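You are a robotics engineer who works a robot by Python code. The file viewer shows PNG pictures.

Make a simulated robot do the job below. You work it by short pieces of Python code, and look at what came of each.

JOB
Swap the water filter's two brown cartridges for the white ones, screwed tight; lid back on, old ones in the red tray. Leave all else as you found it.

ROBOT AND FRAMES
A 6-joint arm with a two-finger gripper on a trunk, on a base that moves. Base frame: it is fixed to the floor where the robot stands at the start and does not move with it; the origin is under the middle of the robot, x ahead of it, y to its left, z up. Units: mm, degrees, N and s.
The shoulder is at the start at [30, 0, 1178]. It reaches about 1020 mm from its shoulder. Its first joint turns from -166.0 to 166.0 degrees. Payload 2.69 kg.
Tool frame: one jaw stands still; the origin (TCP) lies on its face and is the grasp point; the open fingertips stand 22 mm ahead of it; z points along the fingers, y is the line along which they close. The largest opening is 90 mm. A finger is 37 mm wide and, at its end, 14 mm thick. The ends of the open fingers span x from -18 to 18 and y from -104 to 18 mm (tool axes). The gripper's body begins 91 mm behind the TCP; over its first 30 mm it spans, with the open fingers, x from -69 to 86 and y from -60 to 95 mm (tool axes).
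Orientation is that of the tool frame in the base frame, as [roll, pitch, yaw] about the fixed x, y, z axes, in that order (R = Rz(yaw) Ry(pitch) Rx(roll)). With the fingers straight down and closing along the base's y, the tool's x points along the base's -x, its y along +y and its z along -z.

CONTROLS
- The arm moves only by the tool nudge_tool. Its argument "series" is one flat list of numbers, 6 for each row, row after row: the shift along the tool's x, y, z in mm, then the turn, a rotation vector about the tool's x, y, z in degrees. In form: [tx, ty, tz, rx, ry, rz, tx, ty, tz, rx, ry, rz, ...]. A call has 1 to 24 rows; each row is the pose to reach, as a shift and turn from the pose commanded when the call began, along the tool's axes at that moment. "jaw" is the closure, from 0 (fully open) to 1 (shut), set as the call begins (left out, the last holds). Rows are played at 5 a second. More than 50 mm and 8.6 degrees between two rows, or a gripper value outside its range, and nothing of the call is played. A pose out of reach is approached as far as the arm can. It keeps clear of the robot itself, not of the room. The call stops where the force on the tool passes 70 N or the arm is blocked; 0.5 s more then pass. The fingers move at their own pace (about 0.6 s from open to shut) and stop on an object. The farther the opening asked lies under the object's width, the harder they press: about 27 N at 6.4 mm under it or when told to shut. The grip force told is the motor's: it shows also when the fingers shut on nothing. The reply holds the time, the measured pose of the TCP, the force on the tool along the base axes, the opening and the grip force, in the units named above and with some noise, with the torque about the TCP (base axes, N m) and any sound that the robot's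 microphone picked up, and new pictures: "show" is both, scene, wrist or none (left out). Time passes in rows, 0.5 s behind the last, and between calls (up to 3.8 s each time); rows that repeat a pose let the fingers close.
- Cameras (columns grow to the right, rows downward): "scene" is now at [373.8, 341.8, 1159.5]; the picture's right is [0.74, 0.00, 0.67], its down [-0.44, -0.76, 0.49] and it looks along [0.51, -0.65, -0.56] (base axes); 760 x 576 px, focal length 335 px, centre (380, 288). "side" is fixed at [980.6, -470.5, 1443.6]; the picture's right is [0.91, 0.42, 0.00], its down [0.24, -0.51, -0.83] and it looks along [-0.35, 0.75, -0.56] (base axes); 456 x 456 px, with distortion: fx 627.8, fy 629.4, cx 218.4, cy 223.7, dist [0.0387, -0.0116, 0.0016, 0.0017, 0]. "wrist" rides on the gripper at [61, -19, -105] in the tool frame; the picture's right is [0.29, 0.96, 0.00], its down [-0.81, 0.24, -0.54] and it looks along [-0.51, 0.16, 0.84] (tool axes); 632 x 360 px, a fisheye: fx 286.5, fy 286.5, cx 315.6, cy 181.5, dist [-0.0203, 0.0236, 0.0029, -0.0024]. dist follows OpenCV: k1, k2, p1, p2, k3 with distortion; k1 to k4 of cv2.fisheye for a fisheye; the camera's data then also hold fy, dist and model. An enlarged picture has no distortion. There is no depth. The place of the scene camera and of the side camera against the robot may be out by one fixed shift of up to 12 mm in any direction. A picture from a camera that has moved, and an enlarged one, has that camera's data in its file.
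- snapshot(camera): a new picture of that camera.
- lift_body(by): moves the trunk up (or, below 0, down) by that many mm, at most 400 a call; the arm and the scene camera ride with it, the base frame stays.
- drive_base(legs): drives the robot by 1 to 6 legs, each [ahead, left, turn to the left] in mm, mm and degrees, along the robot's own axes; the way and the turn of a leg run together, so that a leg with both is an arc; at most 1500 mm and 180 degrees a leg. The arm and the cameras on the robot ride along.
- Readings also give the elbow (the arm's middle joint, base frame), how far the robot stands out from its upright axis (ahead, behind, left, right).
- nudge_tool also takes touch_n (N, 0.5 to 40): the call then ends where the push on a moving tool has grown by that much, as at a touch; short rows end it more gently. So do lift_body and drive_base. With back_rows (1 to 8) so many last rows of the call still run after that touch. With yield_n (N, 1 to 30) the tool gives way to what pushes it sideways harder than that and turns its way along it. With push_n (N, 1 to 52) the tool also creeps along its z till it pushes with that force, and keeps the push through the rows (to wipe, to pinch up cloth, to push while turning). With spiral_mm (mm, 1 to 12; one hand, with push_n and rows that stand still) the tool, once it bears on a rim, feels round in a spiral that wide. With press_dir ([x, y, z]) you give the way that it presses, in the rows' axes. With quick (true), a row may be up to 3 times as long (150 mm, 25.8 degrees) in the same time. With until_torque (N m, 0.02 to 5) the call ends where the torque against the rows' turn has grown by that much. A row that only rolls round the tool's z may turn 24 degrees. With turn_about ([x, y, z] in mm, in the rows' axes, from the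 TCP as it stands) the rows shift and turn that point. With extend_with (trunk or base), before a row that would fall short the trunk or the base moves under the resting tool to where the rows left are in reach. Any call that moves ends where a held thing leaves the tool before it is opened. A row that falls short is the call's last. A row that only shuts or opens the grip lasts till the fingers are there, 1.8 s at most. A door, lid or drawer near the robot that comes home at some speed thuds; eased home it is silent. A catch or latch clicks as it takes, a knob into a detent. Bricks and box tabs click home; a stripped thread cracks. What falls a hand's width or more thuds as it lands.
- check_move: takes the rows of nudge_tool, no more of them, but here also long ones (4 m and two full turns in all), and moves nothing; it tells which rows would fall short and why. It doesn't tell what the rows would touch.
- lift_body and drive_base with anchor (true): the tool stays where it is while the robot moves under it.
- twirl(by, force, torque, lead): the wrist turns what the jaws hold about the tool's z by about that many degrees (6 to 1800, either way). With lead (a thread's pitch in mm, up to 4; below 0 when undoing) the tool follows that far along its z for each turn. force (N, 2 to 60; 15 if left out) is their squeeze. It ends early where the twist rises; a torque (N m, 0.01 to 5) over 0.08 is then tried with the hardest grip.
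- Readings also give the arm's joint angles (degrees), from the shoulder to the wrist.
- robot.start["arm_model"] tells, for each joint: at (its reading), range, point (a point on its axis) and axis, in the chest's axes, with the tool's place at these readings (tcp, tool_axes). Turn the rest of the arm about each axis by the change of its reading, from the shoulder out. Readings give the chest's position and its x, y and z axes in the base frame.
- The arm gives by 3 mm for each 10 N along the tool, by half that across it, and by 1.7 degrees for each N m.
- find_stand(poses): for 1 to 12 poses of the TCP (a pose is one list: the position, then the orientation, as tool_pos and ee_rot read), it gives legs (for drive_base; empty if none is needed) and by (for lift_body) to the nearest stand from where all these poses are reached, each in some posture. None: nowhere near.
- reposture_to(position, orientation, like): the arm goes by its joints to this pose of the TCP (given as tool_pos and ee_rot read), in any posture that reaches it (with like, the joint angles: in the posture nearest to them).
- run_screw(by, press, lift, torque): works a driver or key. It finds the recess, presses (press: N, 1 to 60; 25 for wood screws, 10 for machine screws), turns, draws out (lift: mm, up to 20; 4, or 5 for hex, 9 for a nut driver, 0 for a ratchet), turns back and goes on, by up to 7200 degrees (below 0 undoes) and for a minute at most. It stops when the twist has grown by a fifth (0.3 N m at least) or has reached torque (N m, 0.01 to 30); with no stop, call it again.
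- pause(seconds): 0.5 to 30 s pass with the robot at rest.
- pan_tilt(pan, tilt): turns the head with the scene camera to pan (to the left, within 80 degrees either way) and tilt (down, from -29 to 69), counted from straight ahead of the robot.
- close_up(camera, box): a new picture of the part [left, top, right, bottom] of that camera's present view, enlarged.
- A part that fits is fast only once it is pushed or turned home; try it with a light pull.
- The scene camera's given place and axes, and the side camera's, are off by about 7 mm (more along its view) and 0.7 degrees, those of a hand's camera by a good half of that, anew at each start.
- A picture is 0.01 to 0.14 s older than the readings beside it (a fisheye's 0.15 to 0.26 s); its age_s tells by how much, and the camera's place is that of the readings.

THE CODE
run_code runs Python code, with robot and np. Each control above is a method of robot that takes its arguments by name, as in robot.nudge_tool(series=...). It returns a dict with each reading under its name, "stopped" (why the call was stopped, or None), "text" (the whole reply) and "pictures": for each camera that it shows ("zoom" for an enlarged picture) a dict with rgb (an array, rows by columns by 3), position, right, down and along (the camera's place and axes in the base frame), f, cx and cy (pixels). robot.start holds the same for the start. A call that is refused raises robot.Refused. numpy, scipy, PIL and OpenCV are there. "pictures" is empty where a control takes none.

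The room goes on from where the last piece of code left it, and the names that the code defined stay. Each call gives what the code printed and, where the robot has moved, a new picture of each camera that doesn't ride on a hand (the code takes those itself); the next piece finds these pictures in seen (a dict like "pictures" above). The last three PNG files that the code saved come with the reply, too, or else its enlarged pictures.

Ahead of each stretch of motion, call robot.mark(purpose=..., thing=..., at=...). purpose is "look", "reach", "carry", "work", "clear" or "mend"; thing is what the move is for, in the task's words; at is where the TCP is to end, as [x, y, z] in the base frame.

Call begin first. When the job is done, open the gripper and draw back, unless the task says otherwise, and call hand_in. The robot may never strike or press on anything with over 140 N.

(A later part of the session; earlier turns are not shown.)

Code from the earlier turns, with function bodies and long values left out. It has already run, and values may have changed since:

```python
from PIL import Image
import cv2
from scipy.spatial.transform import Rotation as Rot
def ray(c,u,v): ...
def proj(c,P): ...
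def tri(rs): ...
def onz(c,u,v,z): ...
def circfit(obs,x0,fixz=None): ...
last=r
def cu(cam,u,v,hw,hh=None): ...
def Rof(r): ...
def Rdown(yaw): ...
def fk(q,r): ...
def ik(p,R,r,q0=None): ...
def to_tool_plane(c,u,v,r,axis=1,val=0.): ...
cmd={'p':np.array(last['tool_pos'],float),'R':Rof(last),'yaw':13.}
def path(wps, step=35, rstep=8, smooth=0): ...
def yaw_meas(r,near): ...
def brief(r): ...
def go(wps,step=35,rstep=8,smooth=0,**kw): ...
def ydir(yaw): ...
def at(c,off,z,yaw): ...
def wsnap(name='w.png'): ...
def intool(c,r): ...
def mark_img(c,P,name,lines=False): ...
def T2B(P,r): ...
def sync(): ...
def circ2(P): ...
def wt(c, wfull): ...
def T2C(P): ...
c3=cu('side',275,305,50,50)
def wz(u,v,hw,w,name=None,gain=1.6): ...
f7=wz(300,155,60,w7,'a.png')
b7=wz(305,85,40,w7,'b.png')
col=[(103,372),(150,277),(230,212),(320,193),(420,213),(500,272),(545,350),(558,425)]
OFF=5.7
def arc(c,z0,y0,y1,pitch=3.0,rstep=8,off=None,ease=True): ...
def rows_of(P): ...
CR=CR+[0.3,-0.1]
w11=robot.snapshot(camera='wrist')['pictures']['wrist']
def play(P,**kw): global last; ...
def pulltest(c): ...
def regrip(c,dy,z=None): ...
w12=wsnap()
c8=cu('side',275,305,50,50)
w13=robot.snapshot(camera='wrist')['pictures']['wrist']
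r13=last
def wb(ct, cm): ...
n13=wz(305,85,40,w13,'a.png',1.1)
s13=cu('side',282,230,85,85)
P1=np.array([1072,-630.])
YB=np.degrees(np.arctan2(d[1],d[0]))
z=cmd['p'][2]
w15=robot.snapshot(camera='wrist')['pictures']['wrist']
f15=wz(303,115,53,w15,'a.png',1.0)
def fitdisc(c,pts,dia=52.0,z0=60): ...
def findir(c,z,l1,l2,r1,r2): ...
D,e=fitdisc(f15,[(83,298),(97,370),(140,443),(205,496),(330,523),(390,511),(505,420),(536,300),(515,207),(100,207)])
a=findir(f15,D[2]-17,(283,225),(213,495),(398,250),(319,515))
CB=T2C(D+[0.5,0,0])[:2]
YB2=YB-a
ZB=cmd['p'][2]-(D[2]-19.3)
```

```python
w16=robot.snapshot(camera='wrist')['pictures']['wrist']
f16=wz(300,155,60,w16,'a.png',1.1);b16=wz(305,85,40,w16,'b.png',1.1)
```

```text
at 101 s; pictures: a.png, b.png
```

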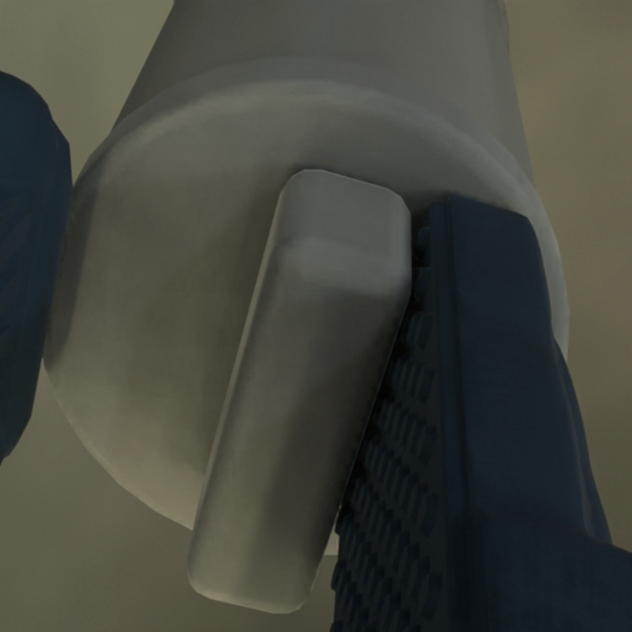

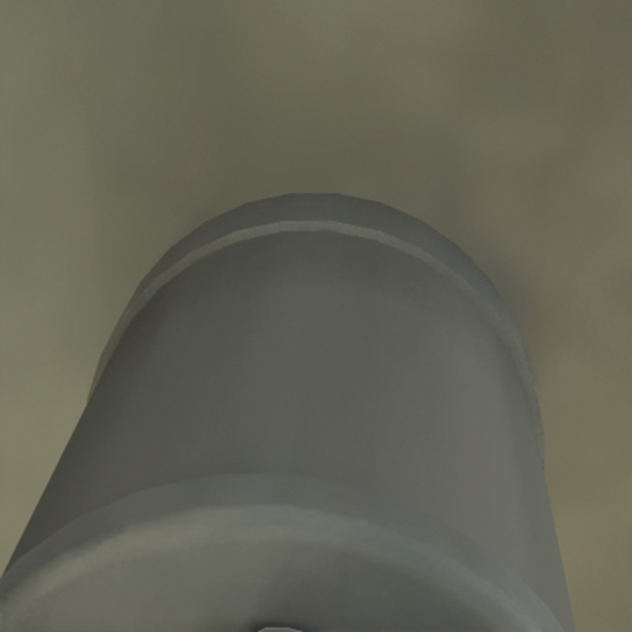

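```python
pts=[(43,362),(62,415),(115,483),(190,528),(332,555),(569,320),(552,230),(78,178)]
D,e=fitdisc(f16,pts,z0=15);print(D,e,circ2([onz(f16,*p,19.3) for p in pts]),findir(f16,2,(272,240),(189,565),(409,300),(312,585)))
col16=[(87,400),(130,303),(215,240),(305,219),(405,238),(490,300),(530,380),(544,450)]
print(circ2([onz(b16,*p,115) for p in col16]), circ2([onz(b7,*p,115) for p in col]))
print('fin base end',onz(f16,350,177,19.3),onz(f7,365,146,19.3),onz(n13,365,591,19.3))
```

```text
[-1.60385182 -7.41418207 18.43366972] 0.14707894701518892 (array([-2.05824654, -7.34577652]), np.float64(26.181747117654304), np.float64(0.14810706911855673)) -0.4246486725914682
(array([-1.65843319, -7.32415709]), np.float64(26.073498646541097), np.float64(0.15560048703346485)) (array([ 1.50507436, -6.44889279]), np.float64(25.826066587925066), np.float64(0.07214956489960776))
fin base end [15.44418955 -7.55574967 19.3       ] [18.68113188 -7.05367454 19.3       ] [19.32459025 -6.06782261 19.3       ]
at 101 s; pictures: none, as the robot has not moved
```

```python
CB=T2C([-2.8,-7.1,0])[:2];ZB=cmd['p'][2]+0.8
g=at(CB,OFF,ZB,YB2+0.3)
r=play([g]*3,jaw=1.0)
if 10<r['grip_width']<13:
    robot.mark(purpose='carry',thing="white cartridge",at=list(at(CR,OFF,1047,203)[:3]))
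    go([g+[0,0,60,0],at([985,-185],OFF,1200,165),at(CR+[20,-20],OFF,1215,198),at(CR,OFF,1170,203)],step=40,smooth=22)
w17=wsnap()
```

```text
t 101.3 stop None pos [1031.7, -219.2, 895.2] rot [179.7, 0.1, -68.6] F [-0.5, -0.4, -0.2] T [-0.09, 0.08, 0.04] grip 11.1 26.9 q [0.1, 70.4, 0.0, 71.7, 0.1, 38.0, -98.5]
   > mean force: [-0.25, -0.65, 0.05]
   > joints allow a turn about the tool's z of: [270.0, -70.0]
t 105.0 stop None pos [845.0, -54.1, 1169.5] rot [-179.7, 0.2, 22.8] F [-0.5, 0.3, -1.0] T [0.0, 0.02, -0.01] grip 11.1 26.8 q [-21.2, 31.5, 0.0, 100.7, 0.3, 47.5, -168.8]
   > joints allow a turn about the tool's z of: [340.0, 0.0]
at 105 s; pictures: scene, side, w.png
```

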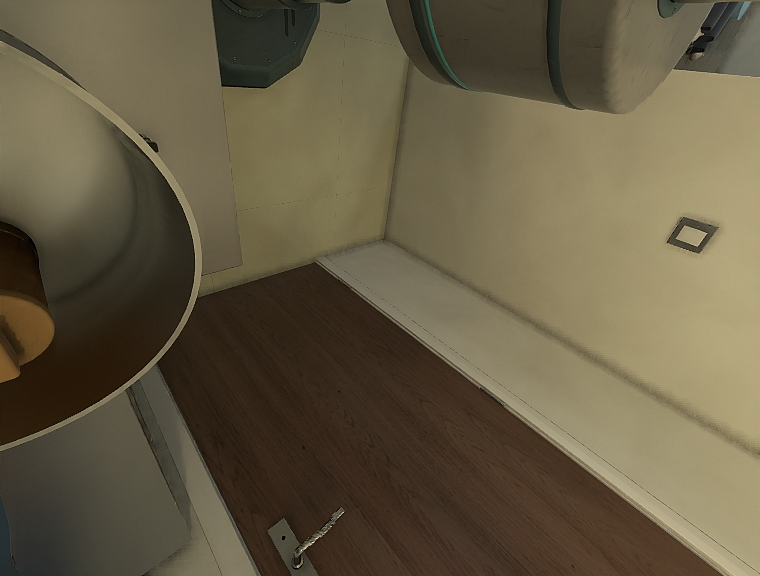

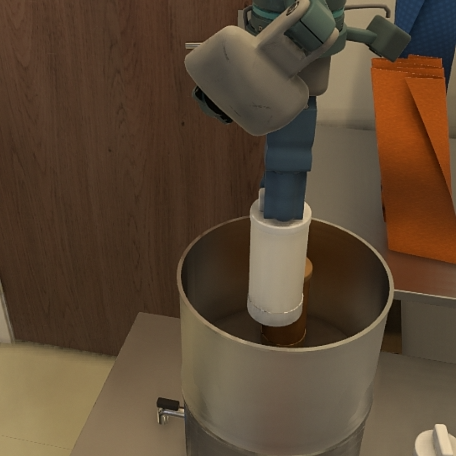

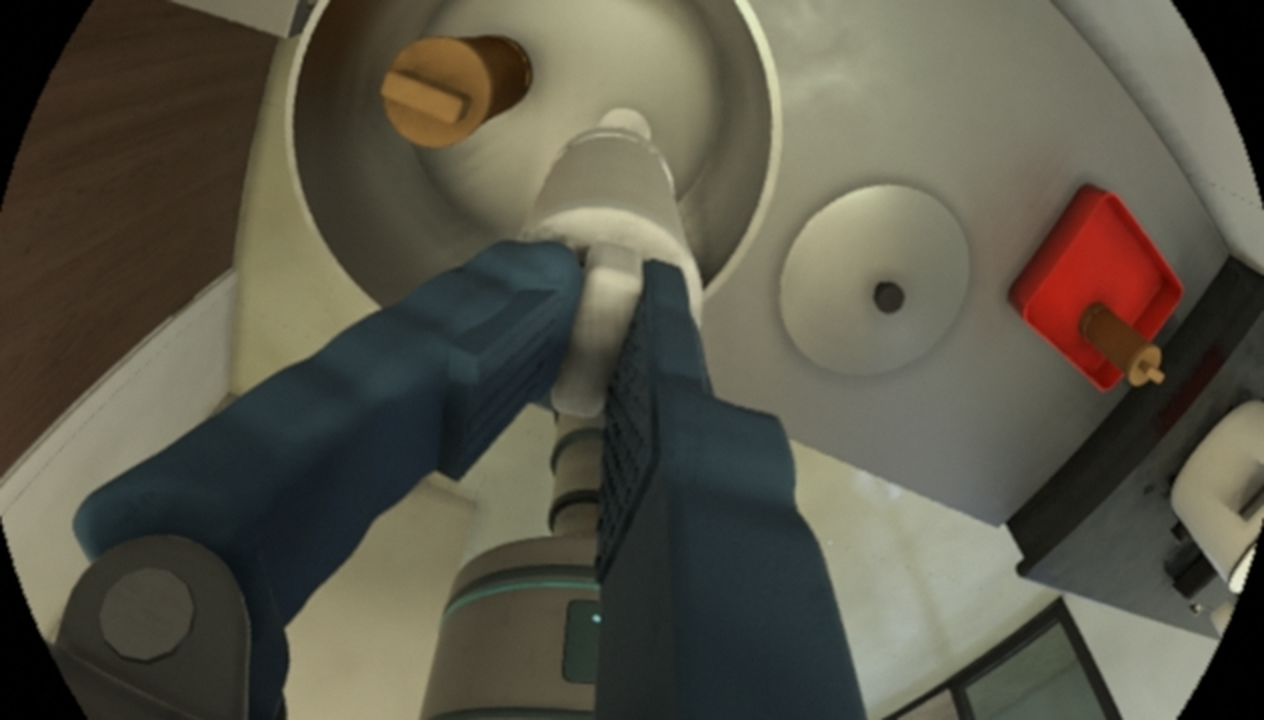

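```python
w17=robot.snapshot(camera='wrist')['pictures']['wrist'];r17=last
f17=wz(300,155,60,w17,'a.png',1.1);b17=wz(305,85,40,w17,'b.png',1.1)
s17=cu('side',282,260,85,85);Image.fromarray(s17['rgb']).resize((912,912),Image.LANCZOS).save('c.png')
```

```text
at 105 s; pictures: a.png, b.png, c.png
```

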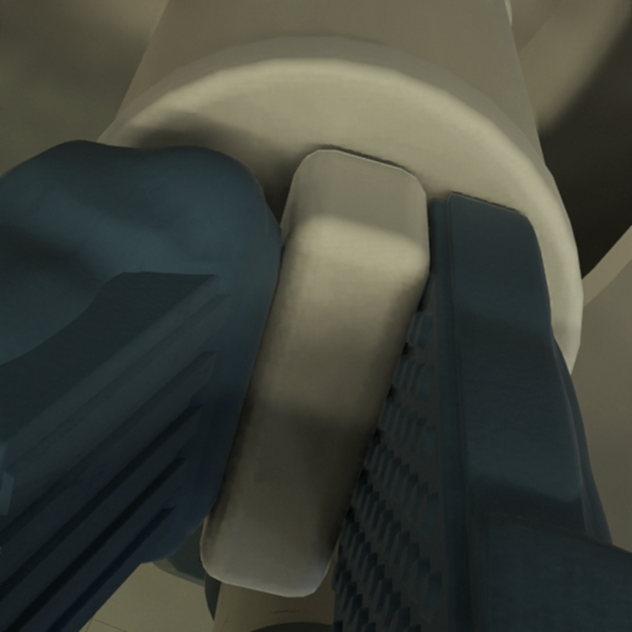

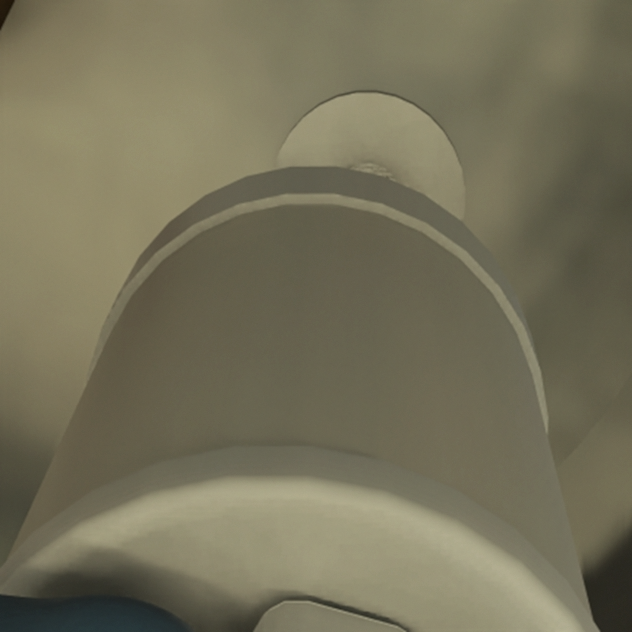

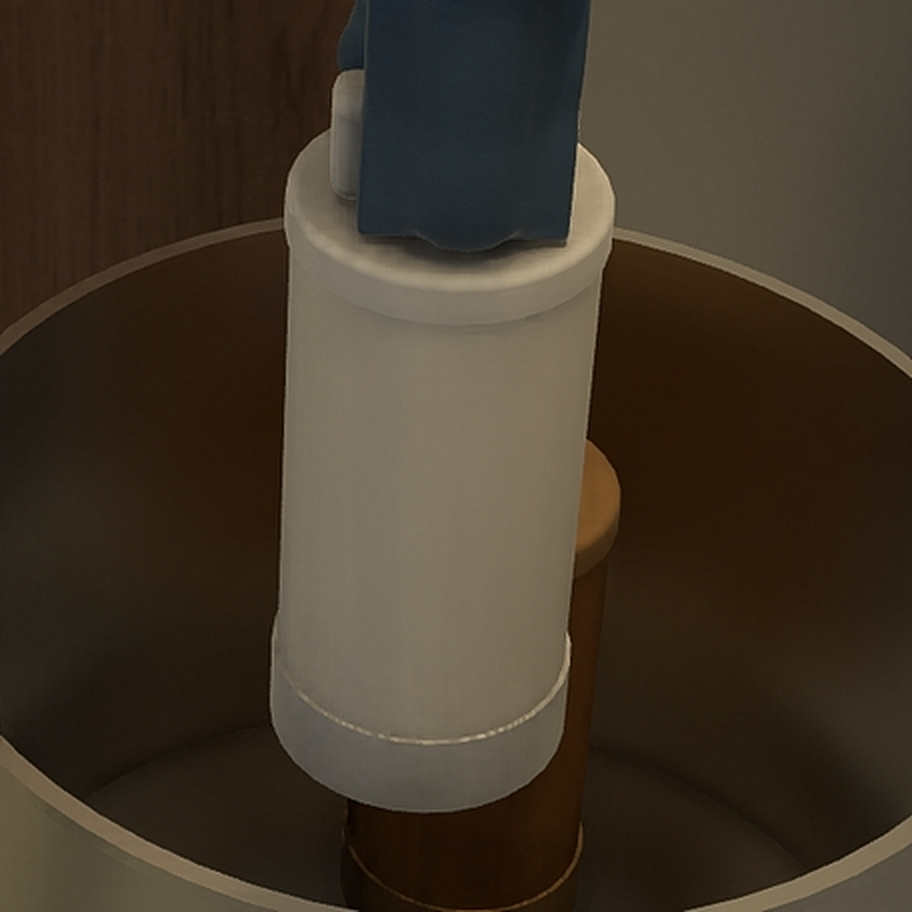

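```python
col17=[(89,375),(127,287),(215,215),(310,193),(410,212),(490,272),(533,352),(548,425)]
print('collar',circ2([onz(b17,*p,115) for p in col17]))
wp=[(277,163),(305,115),(367,91),(435,122),(464,180),(464,215)]
for z in (250,257): print('washer',z,circ2([onz(b17,*p,z) for p in wp]))
print('fin',onz(f17,365,155,19.3),onz(f17,255,588,1),onz(f7,250,582,1))
print('vertical in tool',Rof(last).inv().apply([0,0,-130]),Rof(r13).inv().apply([0,0,-165]))
def crop(w_): return cv2.resize(np.clip(w_['rgb'][55:105,265:350]*1.6,0,255).astype(np.uint8),None,fx=8,fy=8,interpolation=cv2.INTER_CUBIC)
Image.fromarray(np.vstack([np.hstack([crop(w11),crop(w12)]),np.hstack([crop(w13),crop(w17)])])).save('a.png')
# side camera: lateral place of top and bottom, against the seated brown one
def lat(c,u1,v1,u2,v2,yy=-45.):
    o,d=ray(c,(u1+u2)/4,(v1+v2)/4);P=o+d*(yy-o[1])/d[1];return np.round(P,1)
print('seated top',lat(c3,213,630,706,650),'brown out top',lat(s13,311,175,655,188),'bottom',lat(s13,286,700,591,716),'white top',lat(s17,286,200,615,214),'bottom',lat(s17,271,690,566,705))
```

```text
collar (array([ 0.99544468, -7.69999647]), np.float64(26.011605444805735), np.float64(0.12423288181817017))
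washer 250 (array([ 4.83175751, -4.4888076 ]), np.float64(16.48003242083036), np.float64(0.11583640717256544))
washer 257 (array([ 3.67851504, -4.23851689]), np.float64(16.804533762450077), np.float64(0.11811729282715971))
fin [17.8767516  -6.82057974 19.3       ] [-19.0662407   -6.50546542   1.        ] [-18.53913513  -7.11851135   1.        ]
vertical in tool [  0.45378468   0.68067115 129.997426  ] [  1.15190795   0.86391298 164.99371734]
seated top [ 843.   -45.  1022.5] brown out top [ 844.2  -45.  1184.8] bottom [ 843.   -45.  1081.7] white top [ 841.   -45.  1150.1] bottom [ 841.2  -45.  1047.4]
at 105 s; pictures: a.png
```

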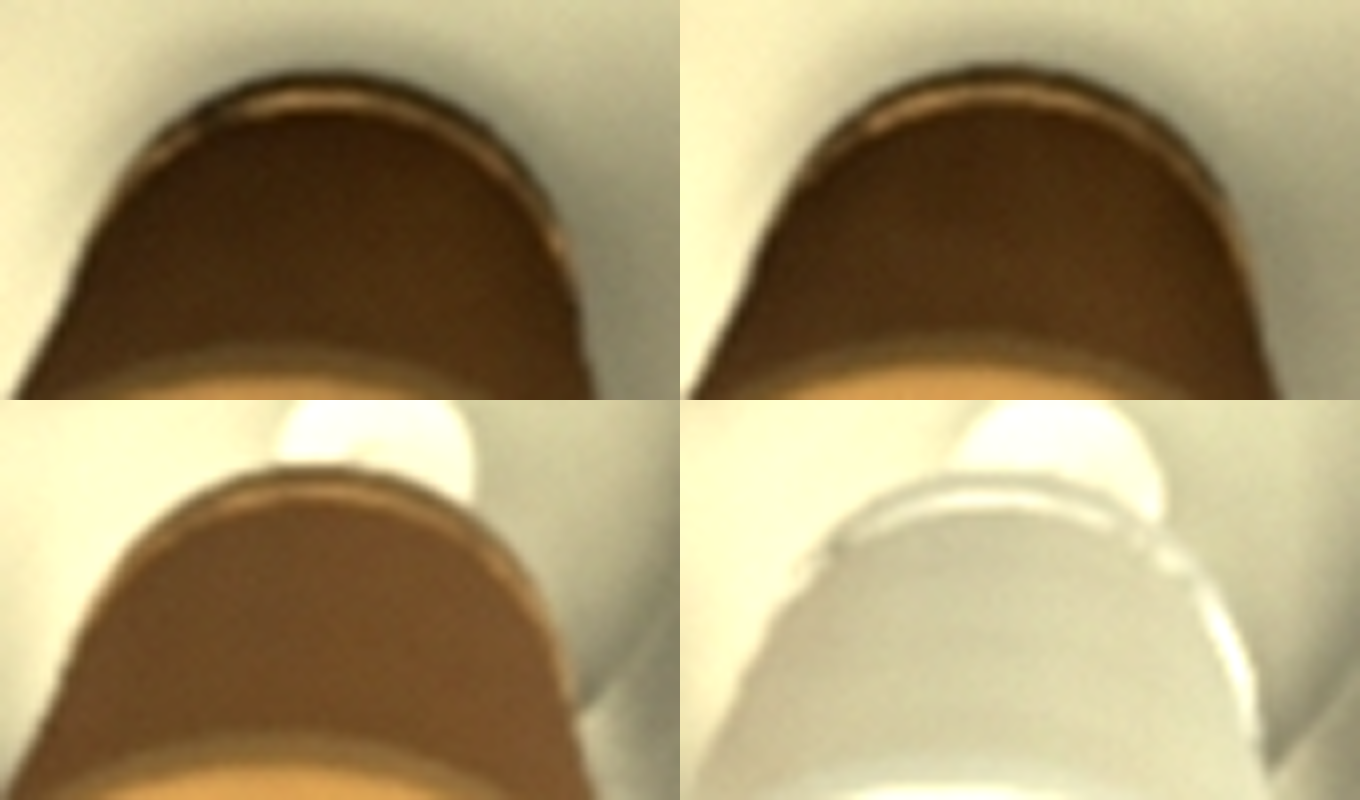

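```python
TILT=0.
def Rdown(yaw): return Rot.from_euler('xyz',[180,0,180+yaw],degrees=True)*Rot.from_euler('x',TILT,degrees=True)
CR0=CR.copy()
CR=CR0+Rdown(203).apply([1.6,0.2,0])[:2]
TILT=-1.0
go([at(CR,OFF,1140,203),at(CR,OFF,1064,203)],step=25)
r=go([at(CR,OFF,1043,203)],step=1.6,touch_n=2.5)
w18=wsnap()
c9=cu('side',275,305,50,50)
Image.fromarray(np.hstack([c['rgb'][180:440,80:380] for c in (c3,c8,c9)])).resize((1800,520),Image.LANCZOS).save('c.png')
```

```text
t 106.7 stop None pos [849.3, -52.3, 1064.2] rot [179.2, 0.1, 22.8] F [0.0, 0.3, -1.9] T [-0.01, 0.02, 0.02] grip 11.1 26.4 q [-21.7, 42.0, 0.0, 101.9, -1.4, 36.2, -167.0]
   > joints allow a turn about the tool's z of: [340.0, 0.0]
t 109.9 stop stopped in row 13: the force on the tool changed by as much as was asked; the commanded pose now lies on the row's line, as far along as the tool got pos [848.9, -52.5, 1048.3] rot [179.0, 0.3, 22.9] F [1.4, -4.0, -2.2] T [-0.07, 0.08, 0.04] grip 11.1 26.7 q [-21.7, 43.7, 0.0, 101.7, -1.5, 34.8, -166.9]
   > joints allow a turn about the tool's z of: [340.0, 0.0]
   > stopped in row 13: the force on the tool changed by as much as was asked; the commanded pose now lies on the row's line, as far along as the tool got
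   cmd [ 848.2  -54.4 1048.2  203. ]
at 110 s; pictures: scene, side, w.png, c.png
```

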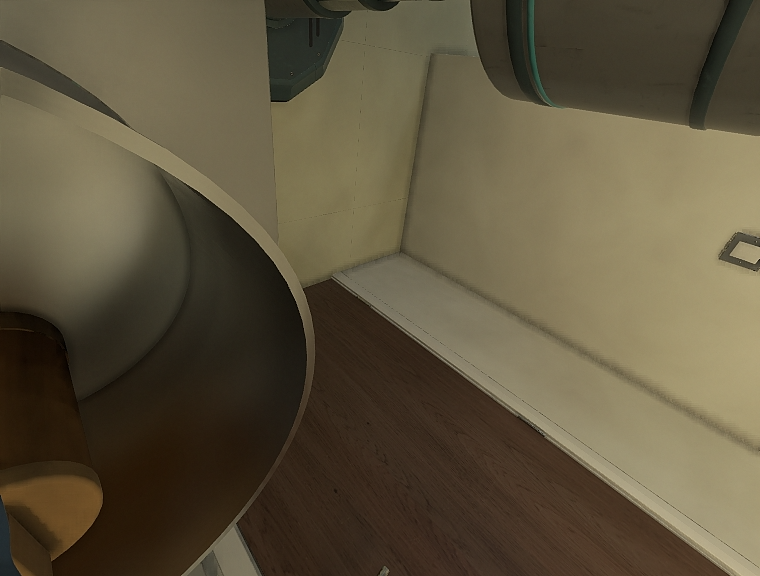

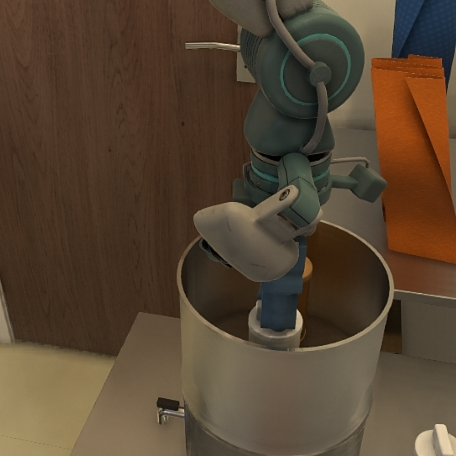

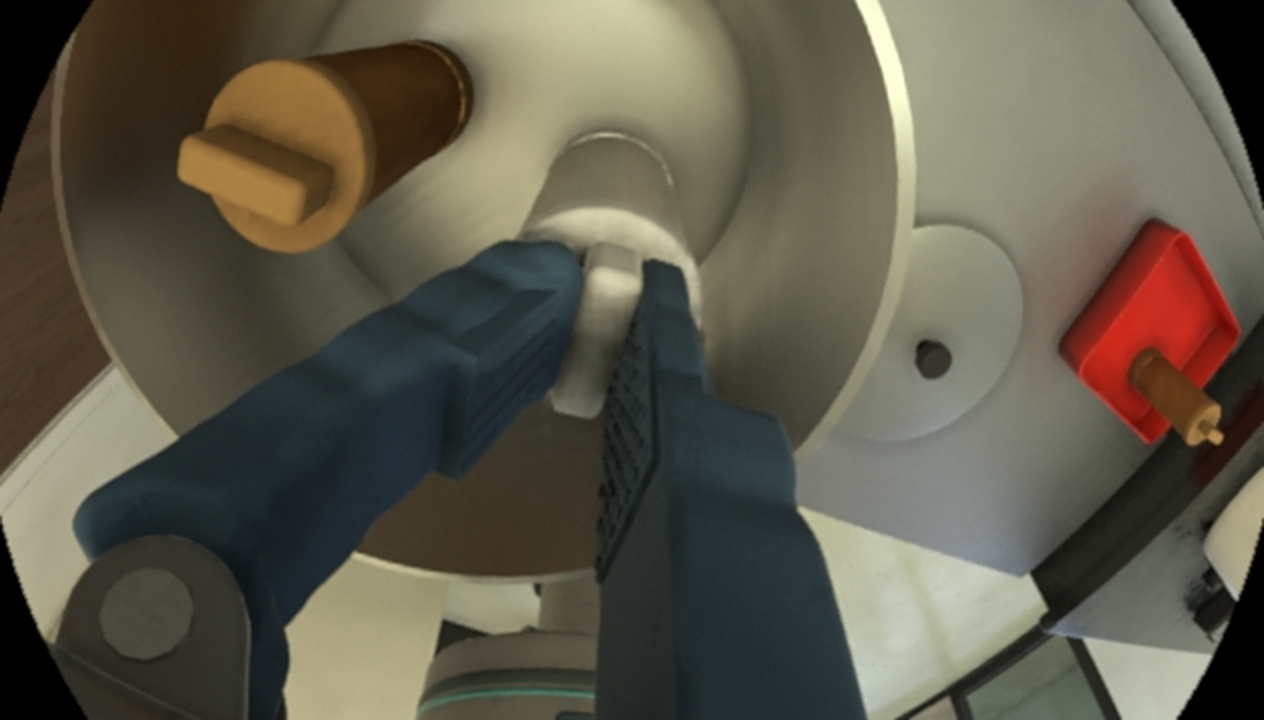

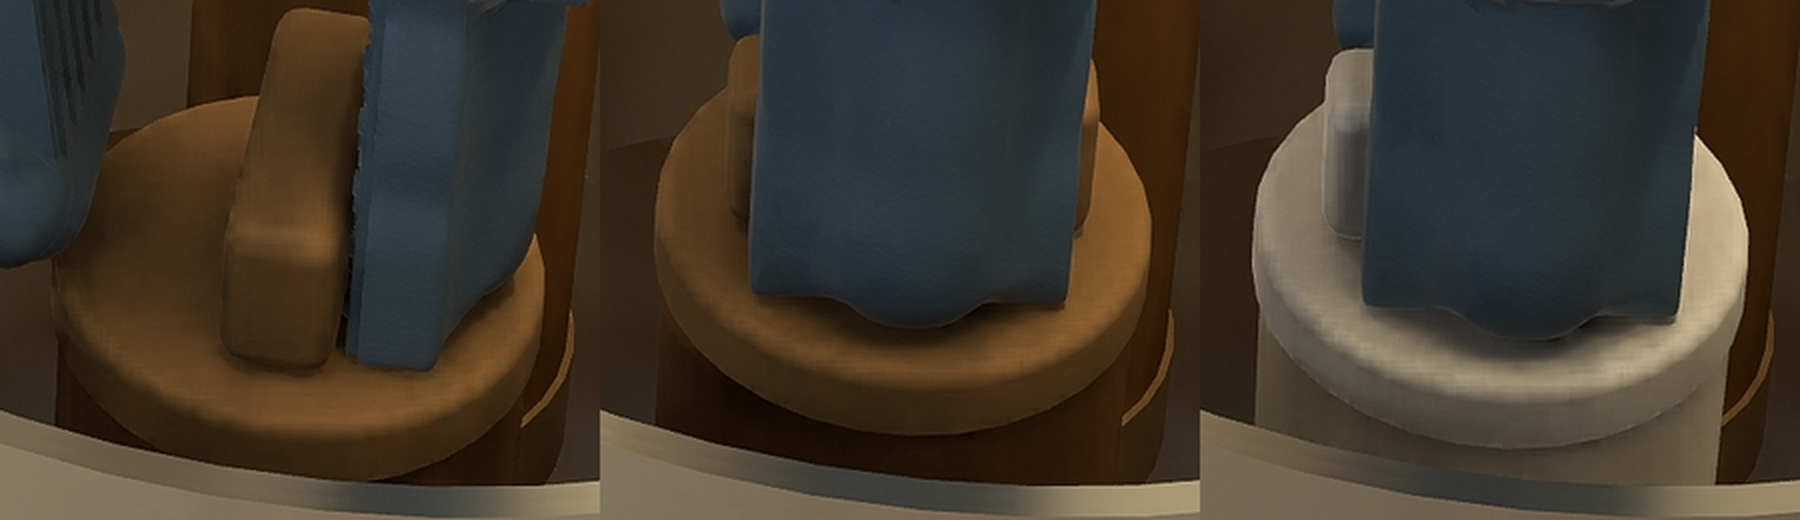

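```python
def xdir(yaw): return -np.array([np.cos(np.radians(yaw)),np.sin(np.radians(yaw))])
def arcx(c,ex,*a,**k):
    P=np.array(arc(c,*a,**k))
    for p in P: p[:2]-=ex*xdir(p[3])
    return P
EX=-1.1
CR=CR+EX*xdir(203)+[0.2,-0.5];print(CR,CR0)
robot.mark(purpose='work',thing="white cartridge",at=list(at(CR,OFF,1043,-77)[:3]))
z=cmd['p'][2]-1.5
P=arcx(CR,EX,z,203,60,pitch=1.5,rstep=8)
r=play(P,until_torque=0.5)
F=np.array(r['contact_force'])
if not r['stopped'] and np.linalg.norm(F)<10:
    CR=CR+0.07*F[:2]
    try: r=play(arcx(CR,EX,cmd['p'][2],60,-130,pitch=1.5,rstep=13),until_torque=0.5)
    except robot.Refused as e:
        print(e);r=play(arcx(CR,EX,cmd['p'][2],60,-130,pitch=1.5,rstep=8.4),until_torque=0.5)
w19=wsnap()
c10=cu('side',275,305,50,50)
Image.fromarray(np.hstack([c['rgb'][180:440,80:380] for c in (c3,c9,c10)])).resize((1800,520),Image.LANCZOS).save('c.png')
```

```text
[845.18338404 -50.10619003] [844.44498539 -49.61745462]
t 114.0 stop None pos [839.8, -47.0, 1046.9] rot [179.1, 0.1, -120.0] F [-0.5, -4.3, 1.4] T [-0.07, -0.17, 0.02] grip 11.1 27.0 q [-22.0, 43.5, 0.0, 102.5, 1.6, 34.1, -26.2]
   > joints allow a turn about the tool's z of: [200.0, -140.0]
t 117.5 stop None pos [850.7, -52.6, 1046.3] rot [179.1, 0.1, 50.0] F [0.0, -0.6, 2.3] T [-0.23, 0.17, 0.03] grip 11.1 26.4 q [-21.7, 43.9, 0.0, 101.6, -1.6, 34.1, 166.1]
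   > joints allow a turn about the tool's z of: [0.0, -330.0]
at 117 s; pictures: scene, side, w.png, c.png
```

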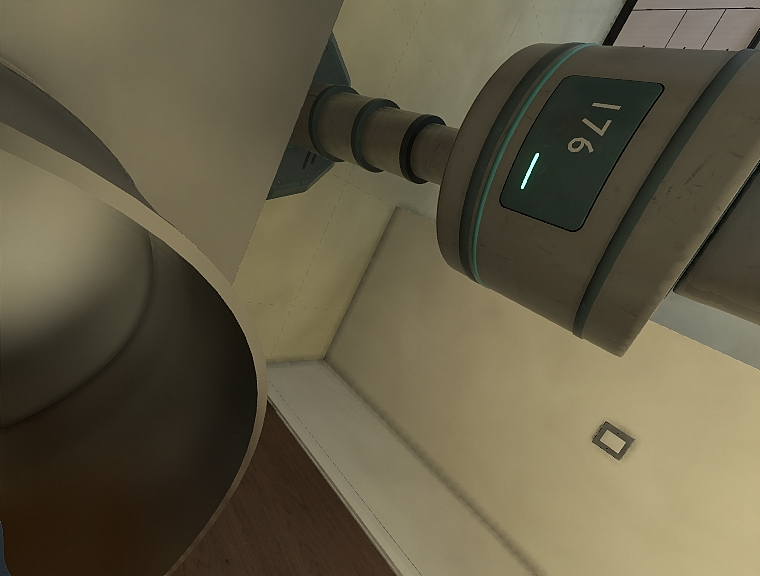

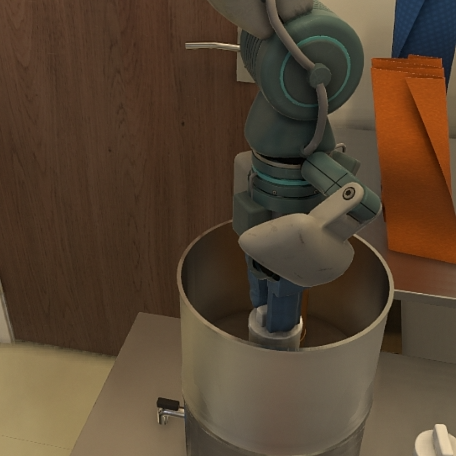

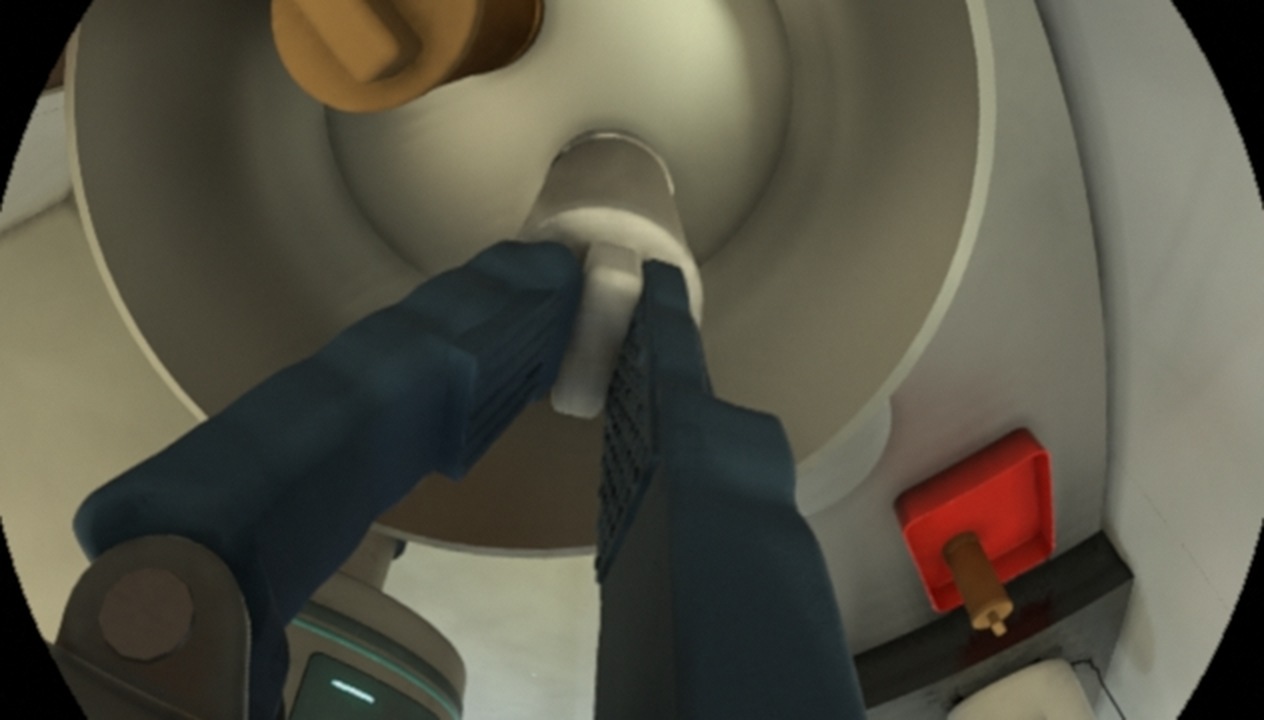

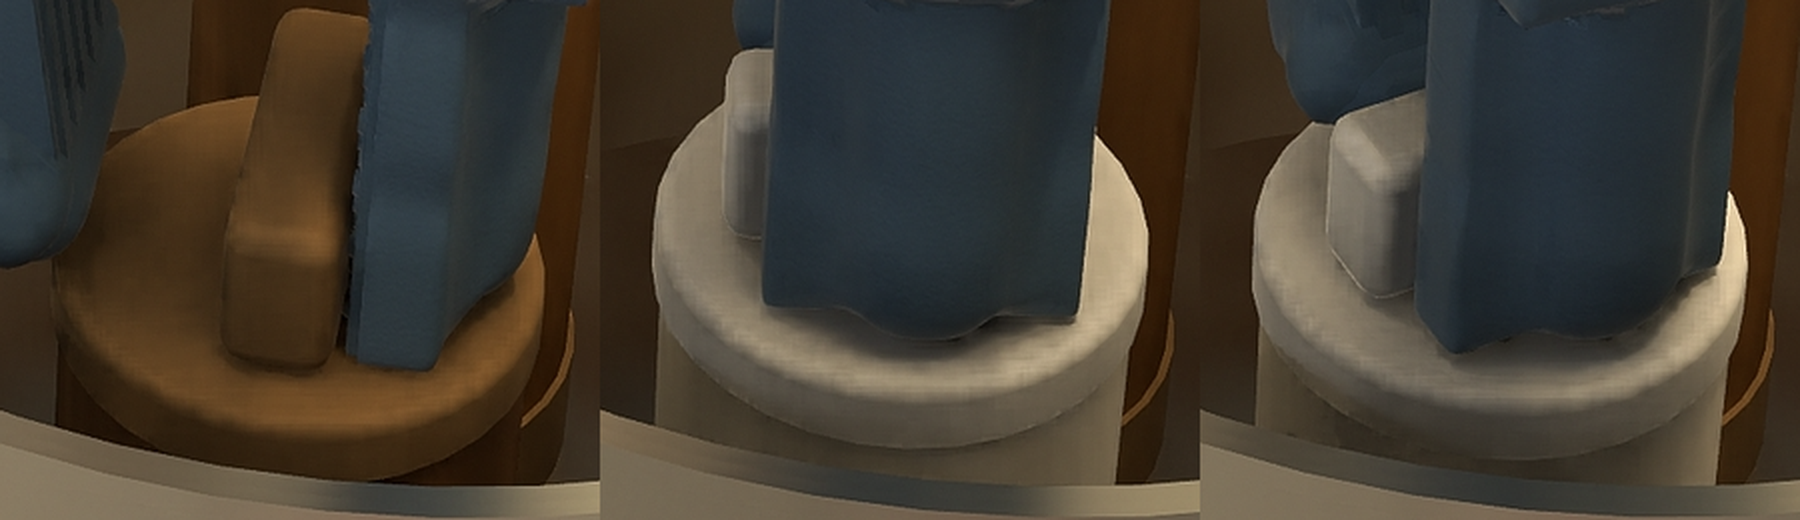

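```python
zg=cmd['p'][2]+1.2;tot=333
for i in range(3):
    if not regrip(CR,180,zg): break
    r=play(arc(CR,zg-0.2,cmd['yaw'],-130,pitch=1.5,rstep=14),until_torque=0.25);tot+=50-cmd['yaw'];zg-=0.75
    print('total',tot)
    if r['stopped'] or np.linalg.norm(r['contact_force'])>10: break
w19=wsnap()
c11=cu('side',275,305,50,50)
Image.fromarray(np.hstack([c['rgb'][180:440,80:380] for c in (c3,c10,c11)])).resize((1800,520),Image.LANCZOS).save('c.png')
```

```text
t 122.1 stop None pos [840.3, -44.9, 1046.6] rot [179.0, 0.1, -130.2] F [0.3, 0.6, -0.1] T [-0.01, 0.0, -0.02] grip 25.4 0.0 q [-22.0, 43.5, 0.0, 102.4, 1.8, 34.1, -16.3]
   > joints allow a turn about the tool's z of: [190.0, -150.0]
t 122.8 stop None pos [840.6, -44.5, 1046.3] rot [178.8, -0.1, -130.1] F [1.3, 0.9, 0.4] T [0.05, 0.05, 0.0] grip 11.2 26.4 q [-21.9, 43.6, 0.0, 102.3, 2.0, 34.2, -16.6]
   > joints allow a turn about the tool's z of: [190.0, -150.0]
t 126.0 stop None pos [849.3, -54.0, 1045.3] rot [179.0, 0.1, 49.8] F [-1.7, 0.4, 2.4] T [0.03, -0.08, 0.01] grip 11.2 27.1 q [-21.6, 43.9, 0.0, 101.9, -1.6, 33.8, 166.1]
   > joints allow a turn about the tool's z of: [0.0, -330.0]
total 513.0
t 130.2 stop None pos [840.6, -43.7, 1046.0] rot [179.0, -0.1, -130.0] F [0.4, 0.9, 0.1] T [0.01, -0.01, 0.0] grip 25.1 0.0 q [-22.1, 43.6, 0.0, 102.2, 1.7, 34.2, -16.3]
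   > joints allow a turn about the tool's z of: [190.0, -150.0]
t 131.1 stop None pos [840.8, -45.2, 1045.0] rot [178.9, -0.1, -130.1] F [0.9, 1.6, 0.5] T [0.05, 0.06, -0.01] grip 11.2 26.9 q [-21.9, 43.7, 0.0, 102.2, 1.9, 34.3, -16.6]
   > joints allow a turn about the tool's z of: [190.0, -150.0]
t 134.3 stop None pos [849.3, -52.5, 1045.2] rot [178.9, 0.0, 50.0] F [-0.5, 1.0, 1.9] T [0.05, -0.01, 0.0] grip 11.2 27.0 q [-21.7, 43.9, 0.0, 102.1, -1.9, 33.5, 166.4]
   > joints allow a turn about the tool's z of: [0.0, -330.0]
total 693.0
t 138.4 stop None pos [839.8, -44.3, 1044.9] rot [179.2, 0.1, -130.2] F [0.1, 0.1, 0.0] T [0.02, 0.0, 0.04] grip 25.0 0.0 q [-22.1, 43.7, 0.0, 102.3, 1.5, 33.9, -15.9]
   > joints allow a turn about the tool's z of: [190.0, -150.0]
t 139.4 stop None pos [841.8, -45.8, 1044.4] rot [179.1, 0.0, -130.2] F [-0.2, -0.7, -0.6] T [0.05, 0.05, -0.03] grip 11.4 27.1 q [-22.0, 43.8, 0.0, 102.3, 1.7, 34.0, -16.2]
   > joints allow a turn about the tool's z of: [190.0, -150.0]
t 142.6 stop None pos [850.2, -52.6, 1044.2] rot [178.9, 0.0, 49.9] F [-1.7, 0.3, 0.2] T [0.06, 0.01, 0.03] grip 11.4 26.8 q [-21.7, 44.0, 0.0, 102.0, -1.8, 33.6, 166.3]
   > joints allow a turn about the tool's z of: [0.0, -330.0]
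total 873.0
at 143 s; pictures: scene, side, w.png, c.png
```

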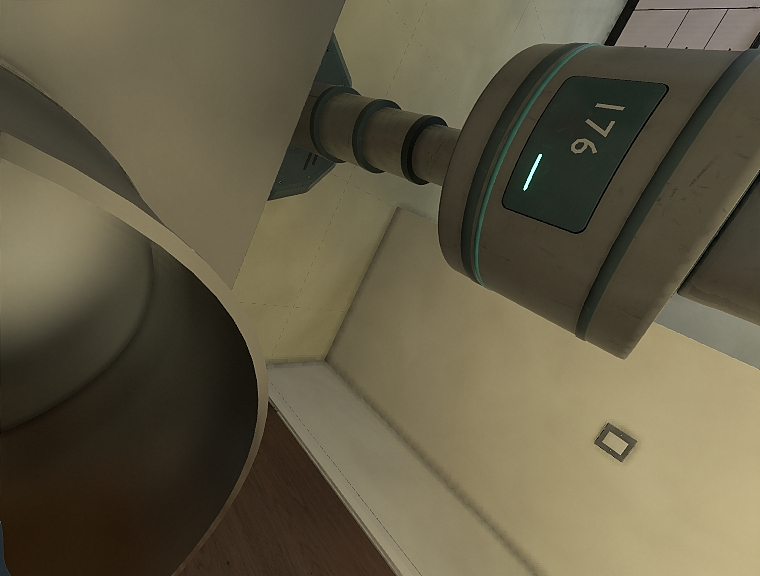

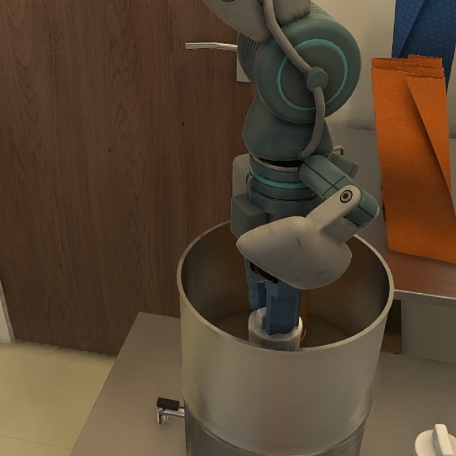

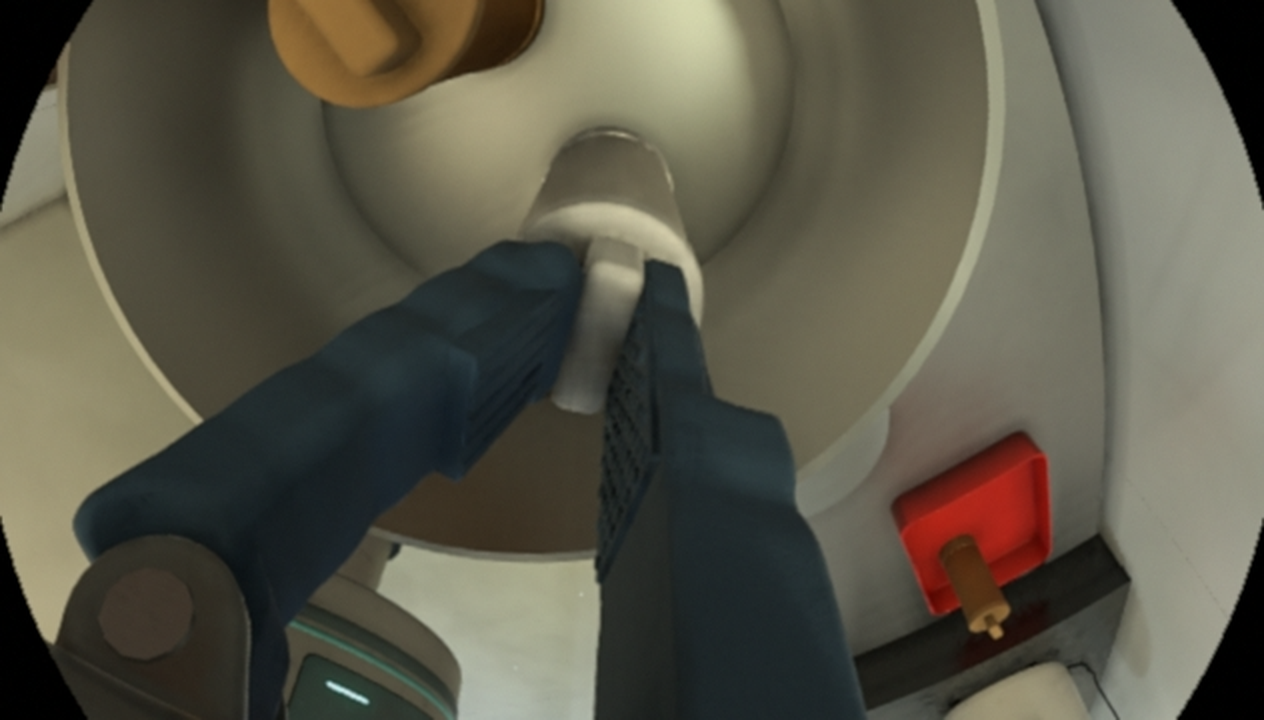

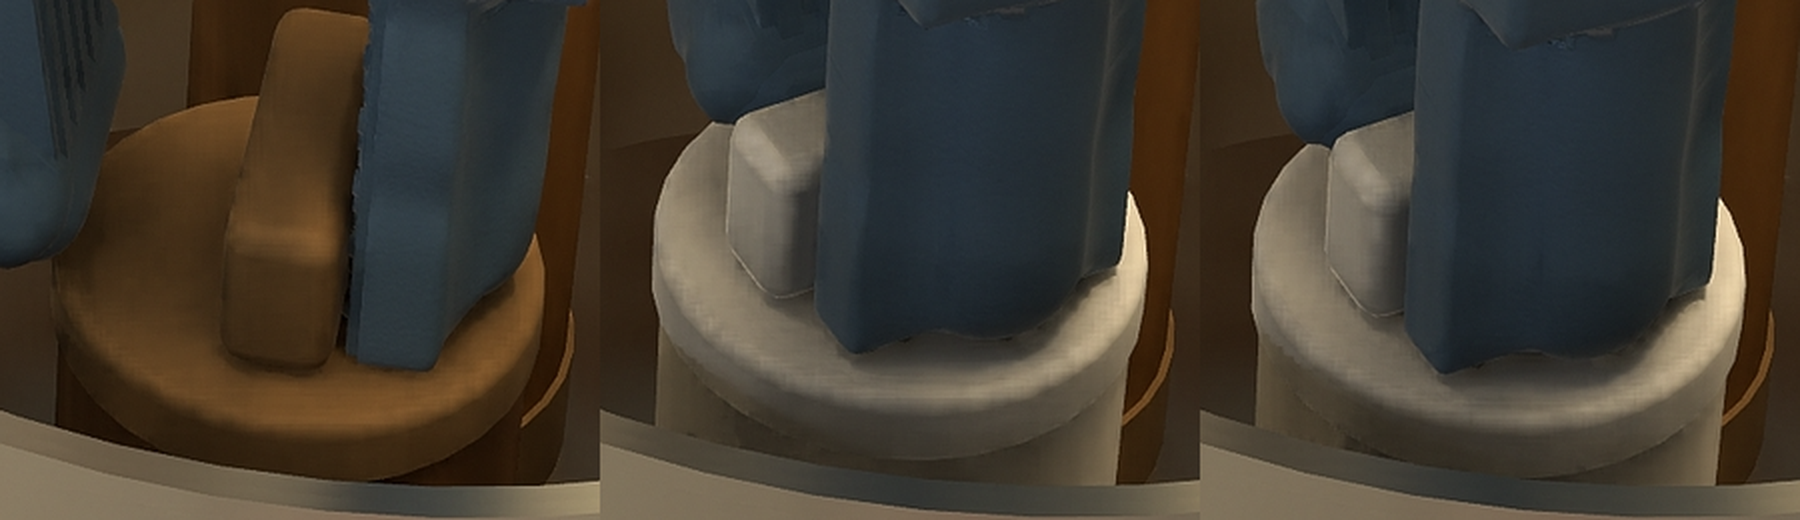

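```python
if regrip(CR,180,zg):
    r=play(arc(CR,zg-0.2,cmd['yaw'],-130,pitch=1.5,rstep=7.6,ease=False),until_torque=0.15);tot+=50-cmd['yaw'];zg-=0.75*(50-cmd['yaw'])/180
    print('total',tot)
c12=cu('side',275,305,50,50)
Image.fromarray(np.hstack([c['rgb'][180:440,80:380] for c in (c3,c11,c12)])).resize((1800,520),Image.LANCZOS).save('c.png')
```

```text
t 146.9 stop None pos [840.5, -44.4, 1045.1] rot [179.0, 0.1, -130.0] F [0.5, 0.4, -0.2] T [0.02, -0.01, 0.03] grip 25.6 0.0 q [-22.0, 43.8, 0.0, 102.4, 1.7, 33.8, -16.3]
   > joints allow a turn about the tool's z of: [190.0, -150.0]
t 147.9 stop None pos [839.7, -46.3, 1043.0] rot [178.8, -0.1, -130.0] F [-1.7, -0.6, 1.1] T [0.07, 0.1, 0.01] grip 11.0 27.1 q [-21.9, 43.9, 0.0, 102.2, 2.0, 34.0, -16.7]
   > joints allow a turn about the tool's z of: [190.0, -150.0]
t 153.1 stop None pos [849.7, -51.8, 1043.9] rot [178.9, 0.0, 50.1] F [-0.2, 3.9, 0.4] T [0.0, 0.01, 0.03] grip 11.0 26.6 q [-21.7, 44.0, 0.0, 102.0, -1.9, 33.5, 166.3]
   > joints allow a turn about the tool's z of: [0.0, -330.0]
total 1053.0
at 153 s; pictures: scene, side, c.png
```

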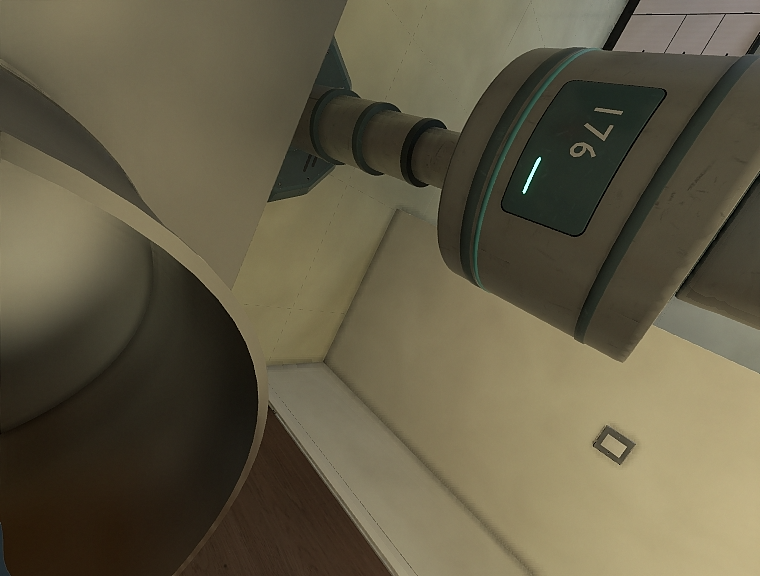

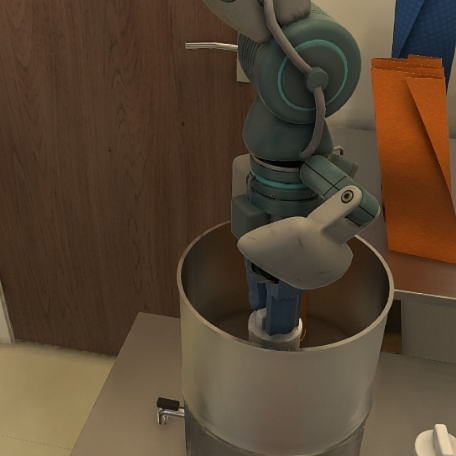

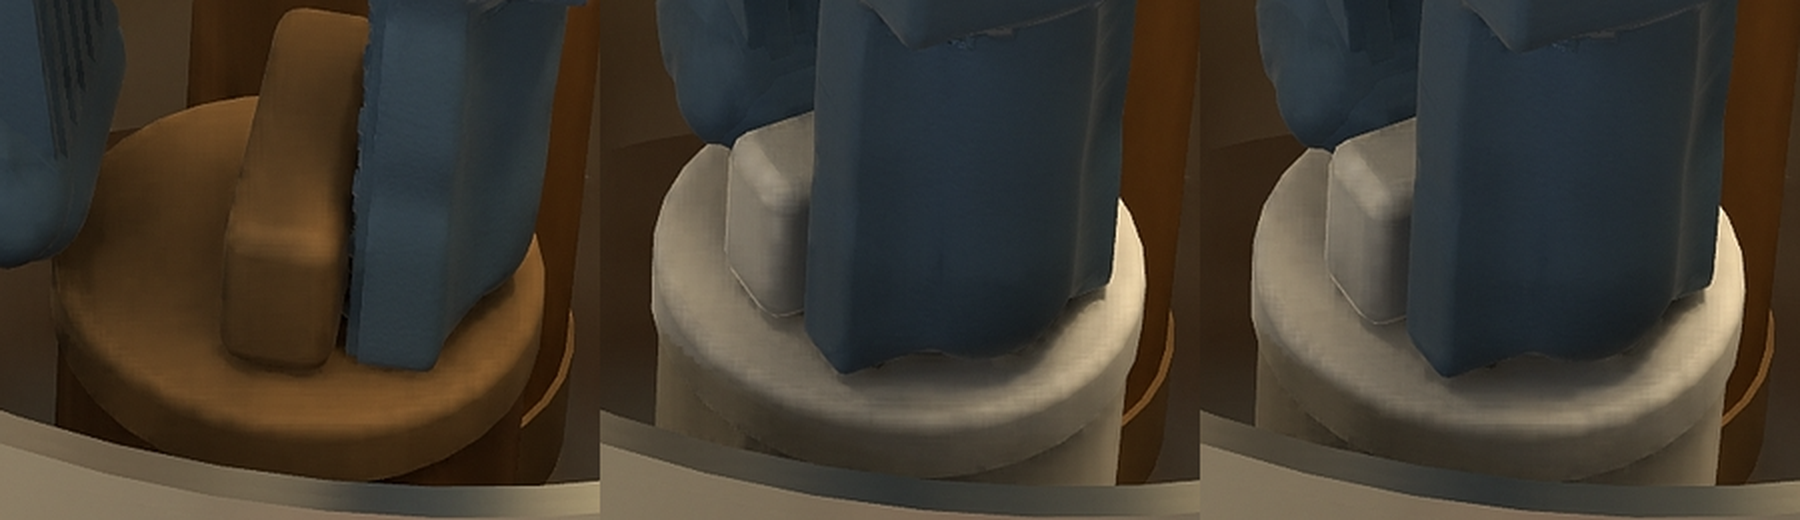

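```python
CR=CR+[-0.1,0.2]
if regrip(CR,180,zg):
    r=play(arc(CR,zg-0.2,cmd['yaw'],-130,pitch=1.0,rstep=4,ease=False),until_torque=0.2);tot+=50-cmd['yaw']
    print('total',tot)
w20=wsnap()
```

```text
t 157.4 stop None pos [839.6, -45.7, 1042.9] rot [178.7, 0.3, -130.2] F [0.8, 1.0, 0.6] T [-0.02, 0.0, 0.01] grip 25.4 0.0 q [-21.9, 43.8, 0.0, 102.4, 2.3, 33.7, -16.8]
   > joints allow a turn about the tool's z of: [190.0, -150.0]
t 158.2 stop None pos [840.5, -45.1, 1043.1] rot [178.6, 0.2, -130.2] F [0.9, -0.8, 0.0] T [0.05, 0.04, 0.02] grip 11.0 26.5 q [-21.8, 43.9, 0.0, 102.3, 2.5, 33.8, -17.1]
   > joints allow a turn about the tool's z of: [190.0, -150.0]
t 160.3 stop stopped in row 6: the torque grew by the amount asked; the commanded pose is now the measured one pos [842.9, -44.2, 1043.2] rot [178.9, 0.0, -149.8] F [-2.1, 0.6, -0.1] T [0.04, -0.03, -0.23] grip 11.0 27.1 q [-21.9, 44.0, 0.0, 102.2, 2.0, 33.4, 3.0]
   > joints allow a turn about the tool's z of: [170.0, -170.0]
   > stopped in row 6: the torque grew by the amount asked; the commanded pose is now the measured one
   cmd [ 842.2  -45.3 1043.2   30.2]
total 1072.8049512378095
at 160 s; pictures: scene, side, w.png
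```

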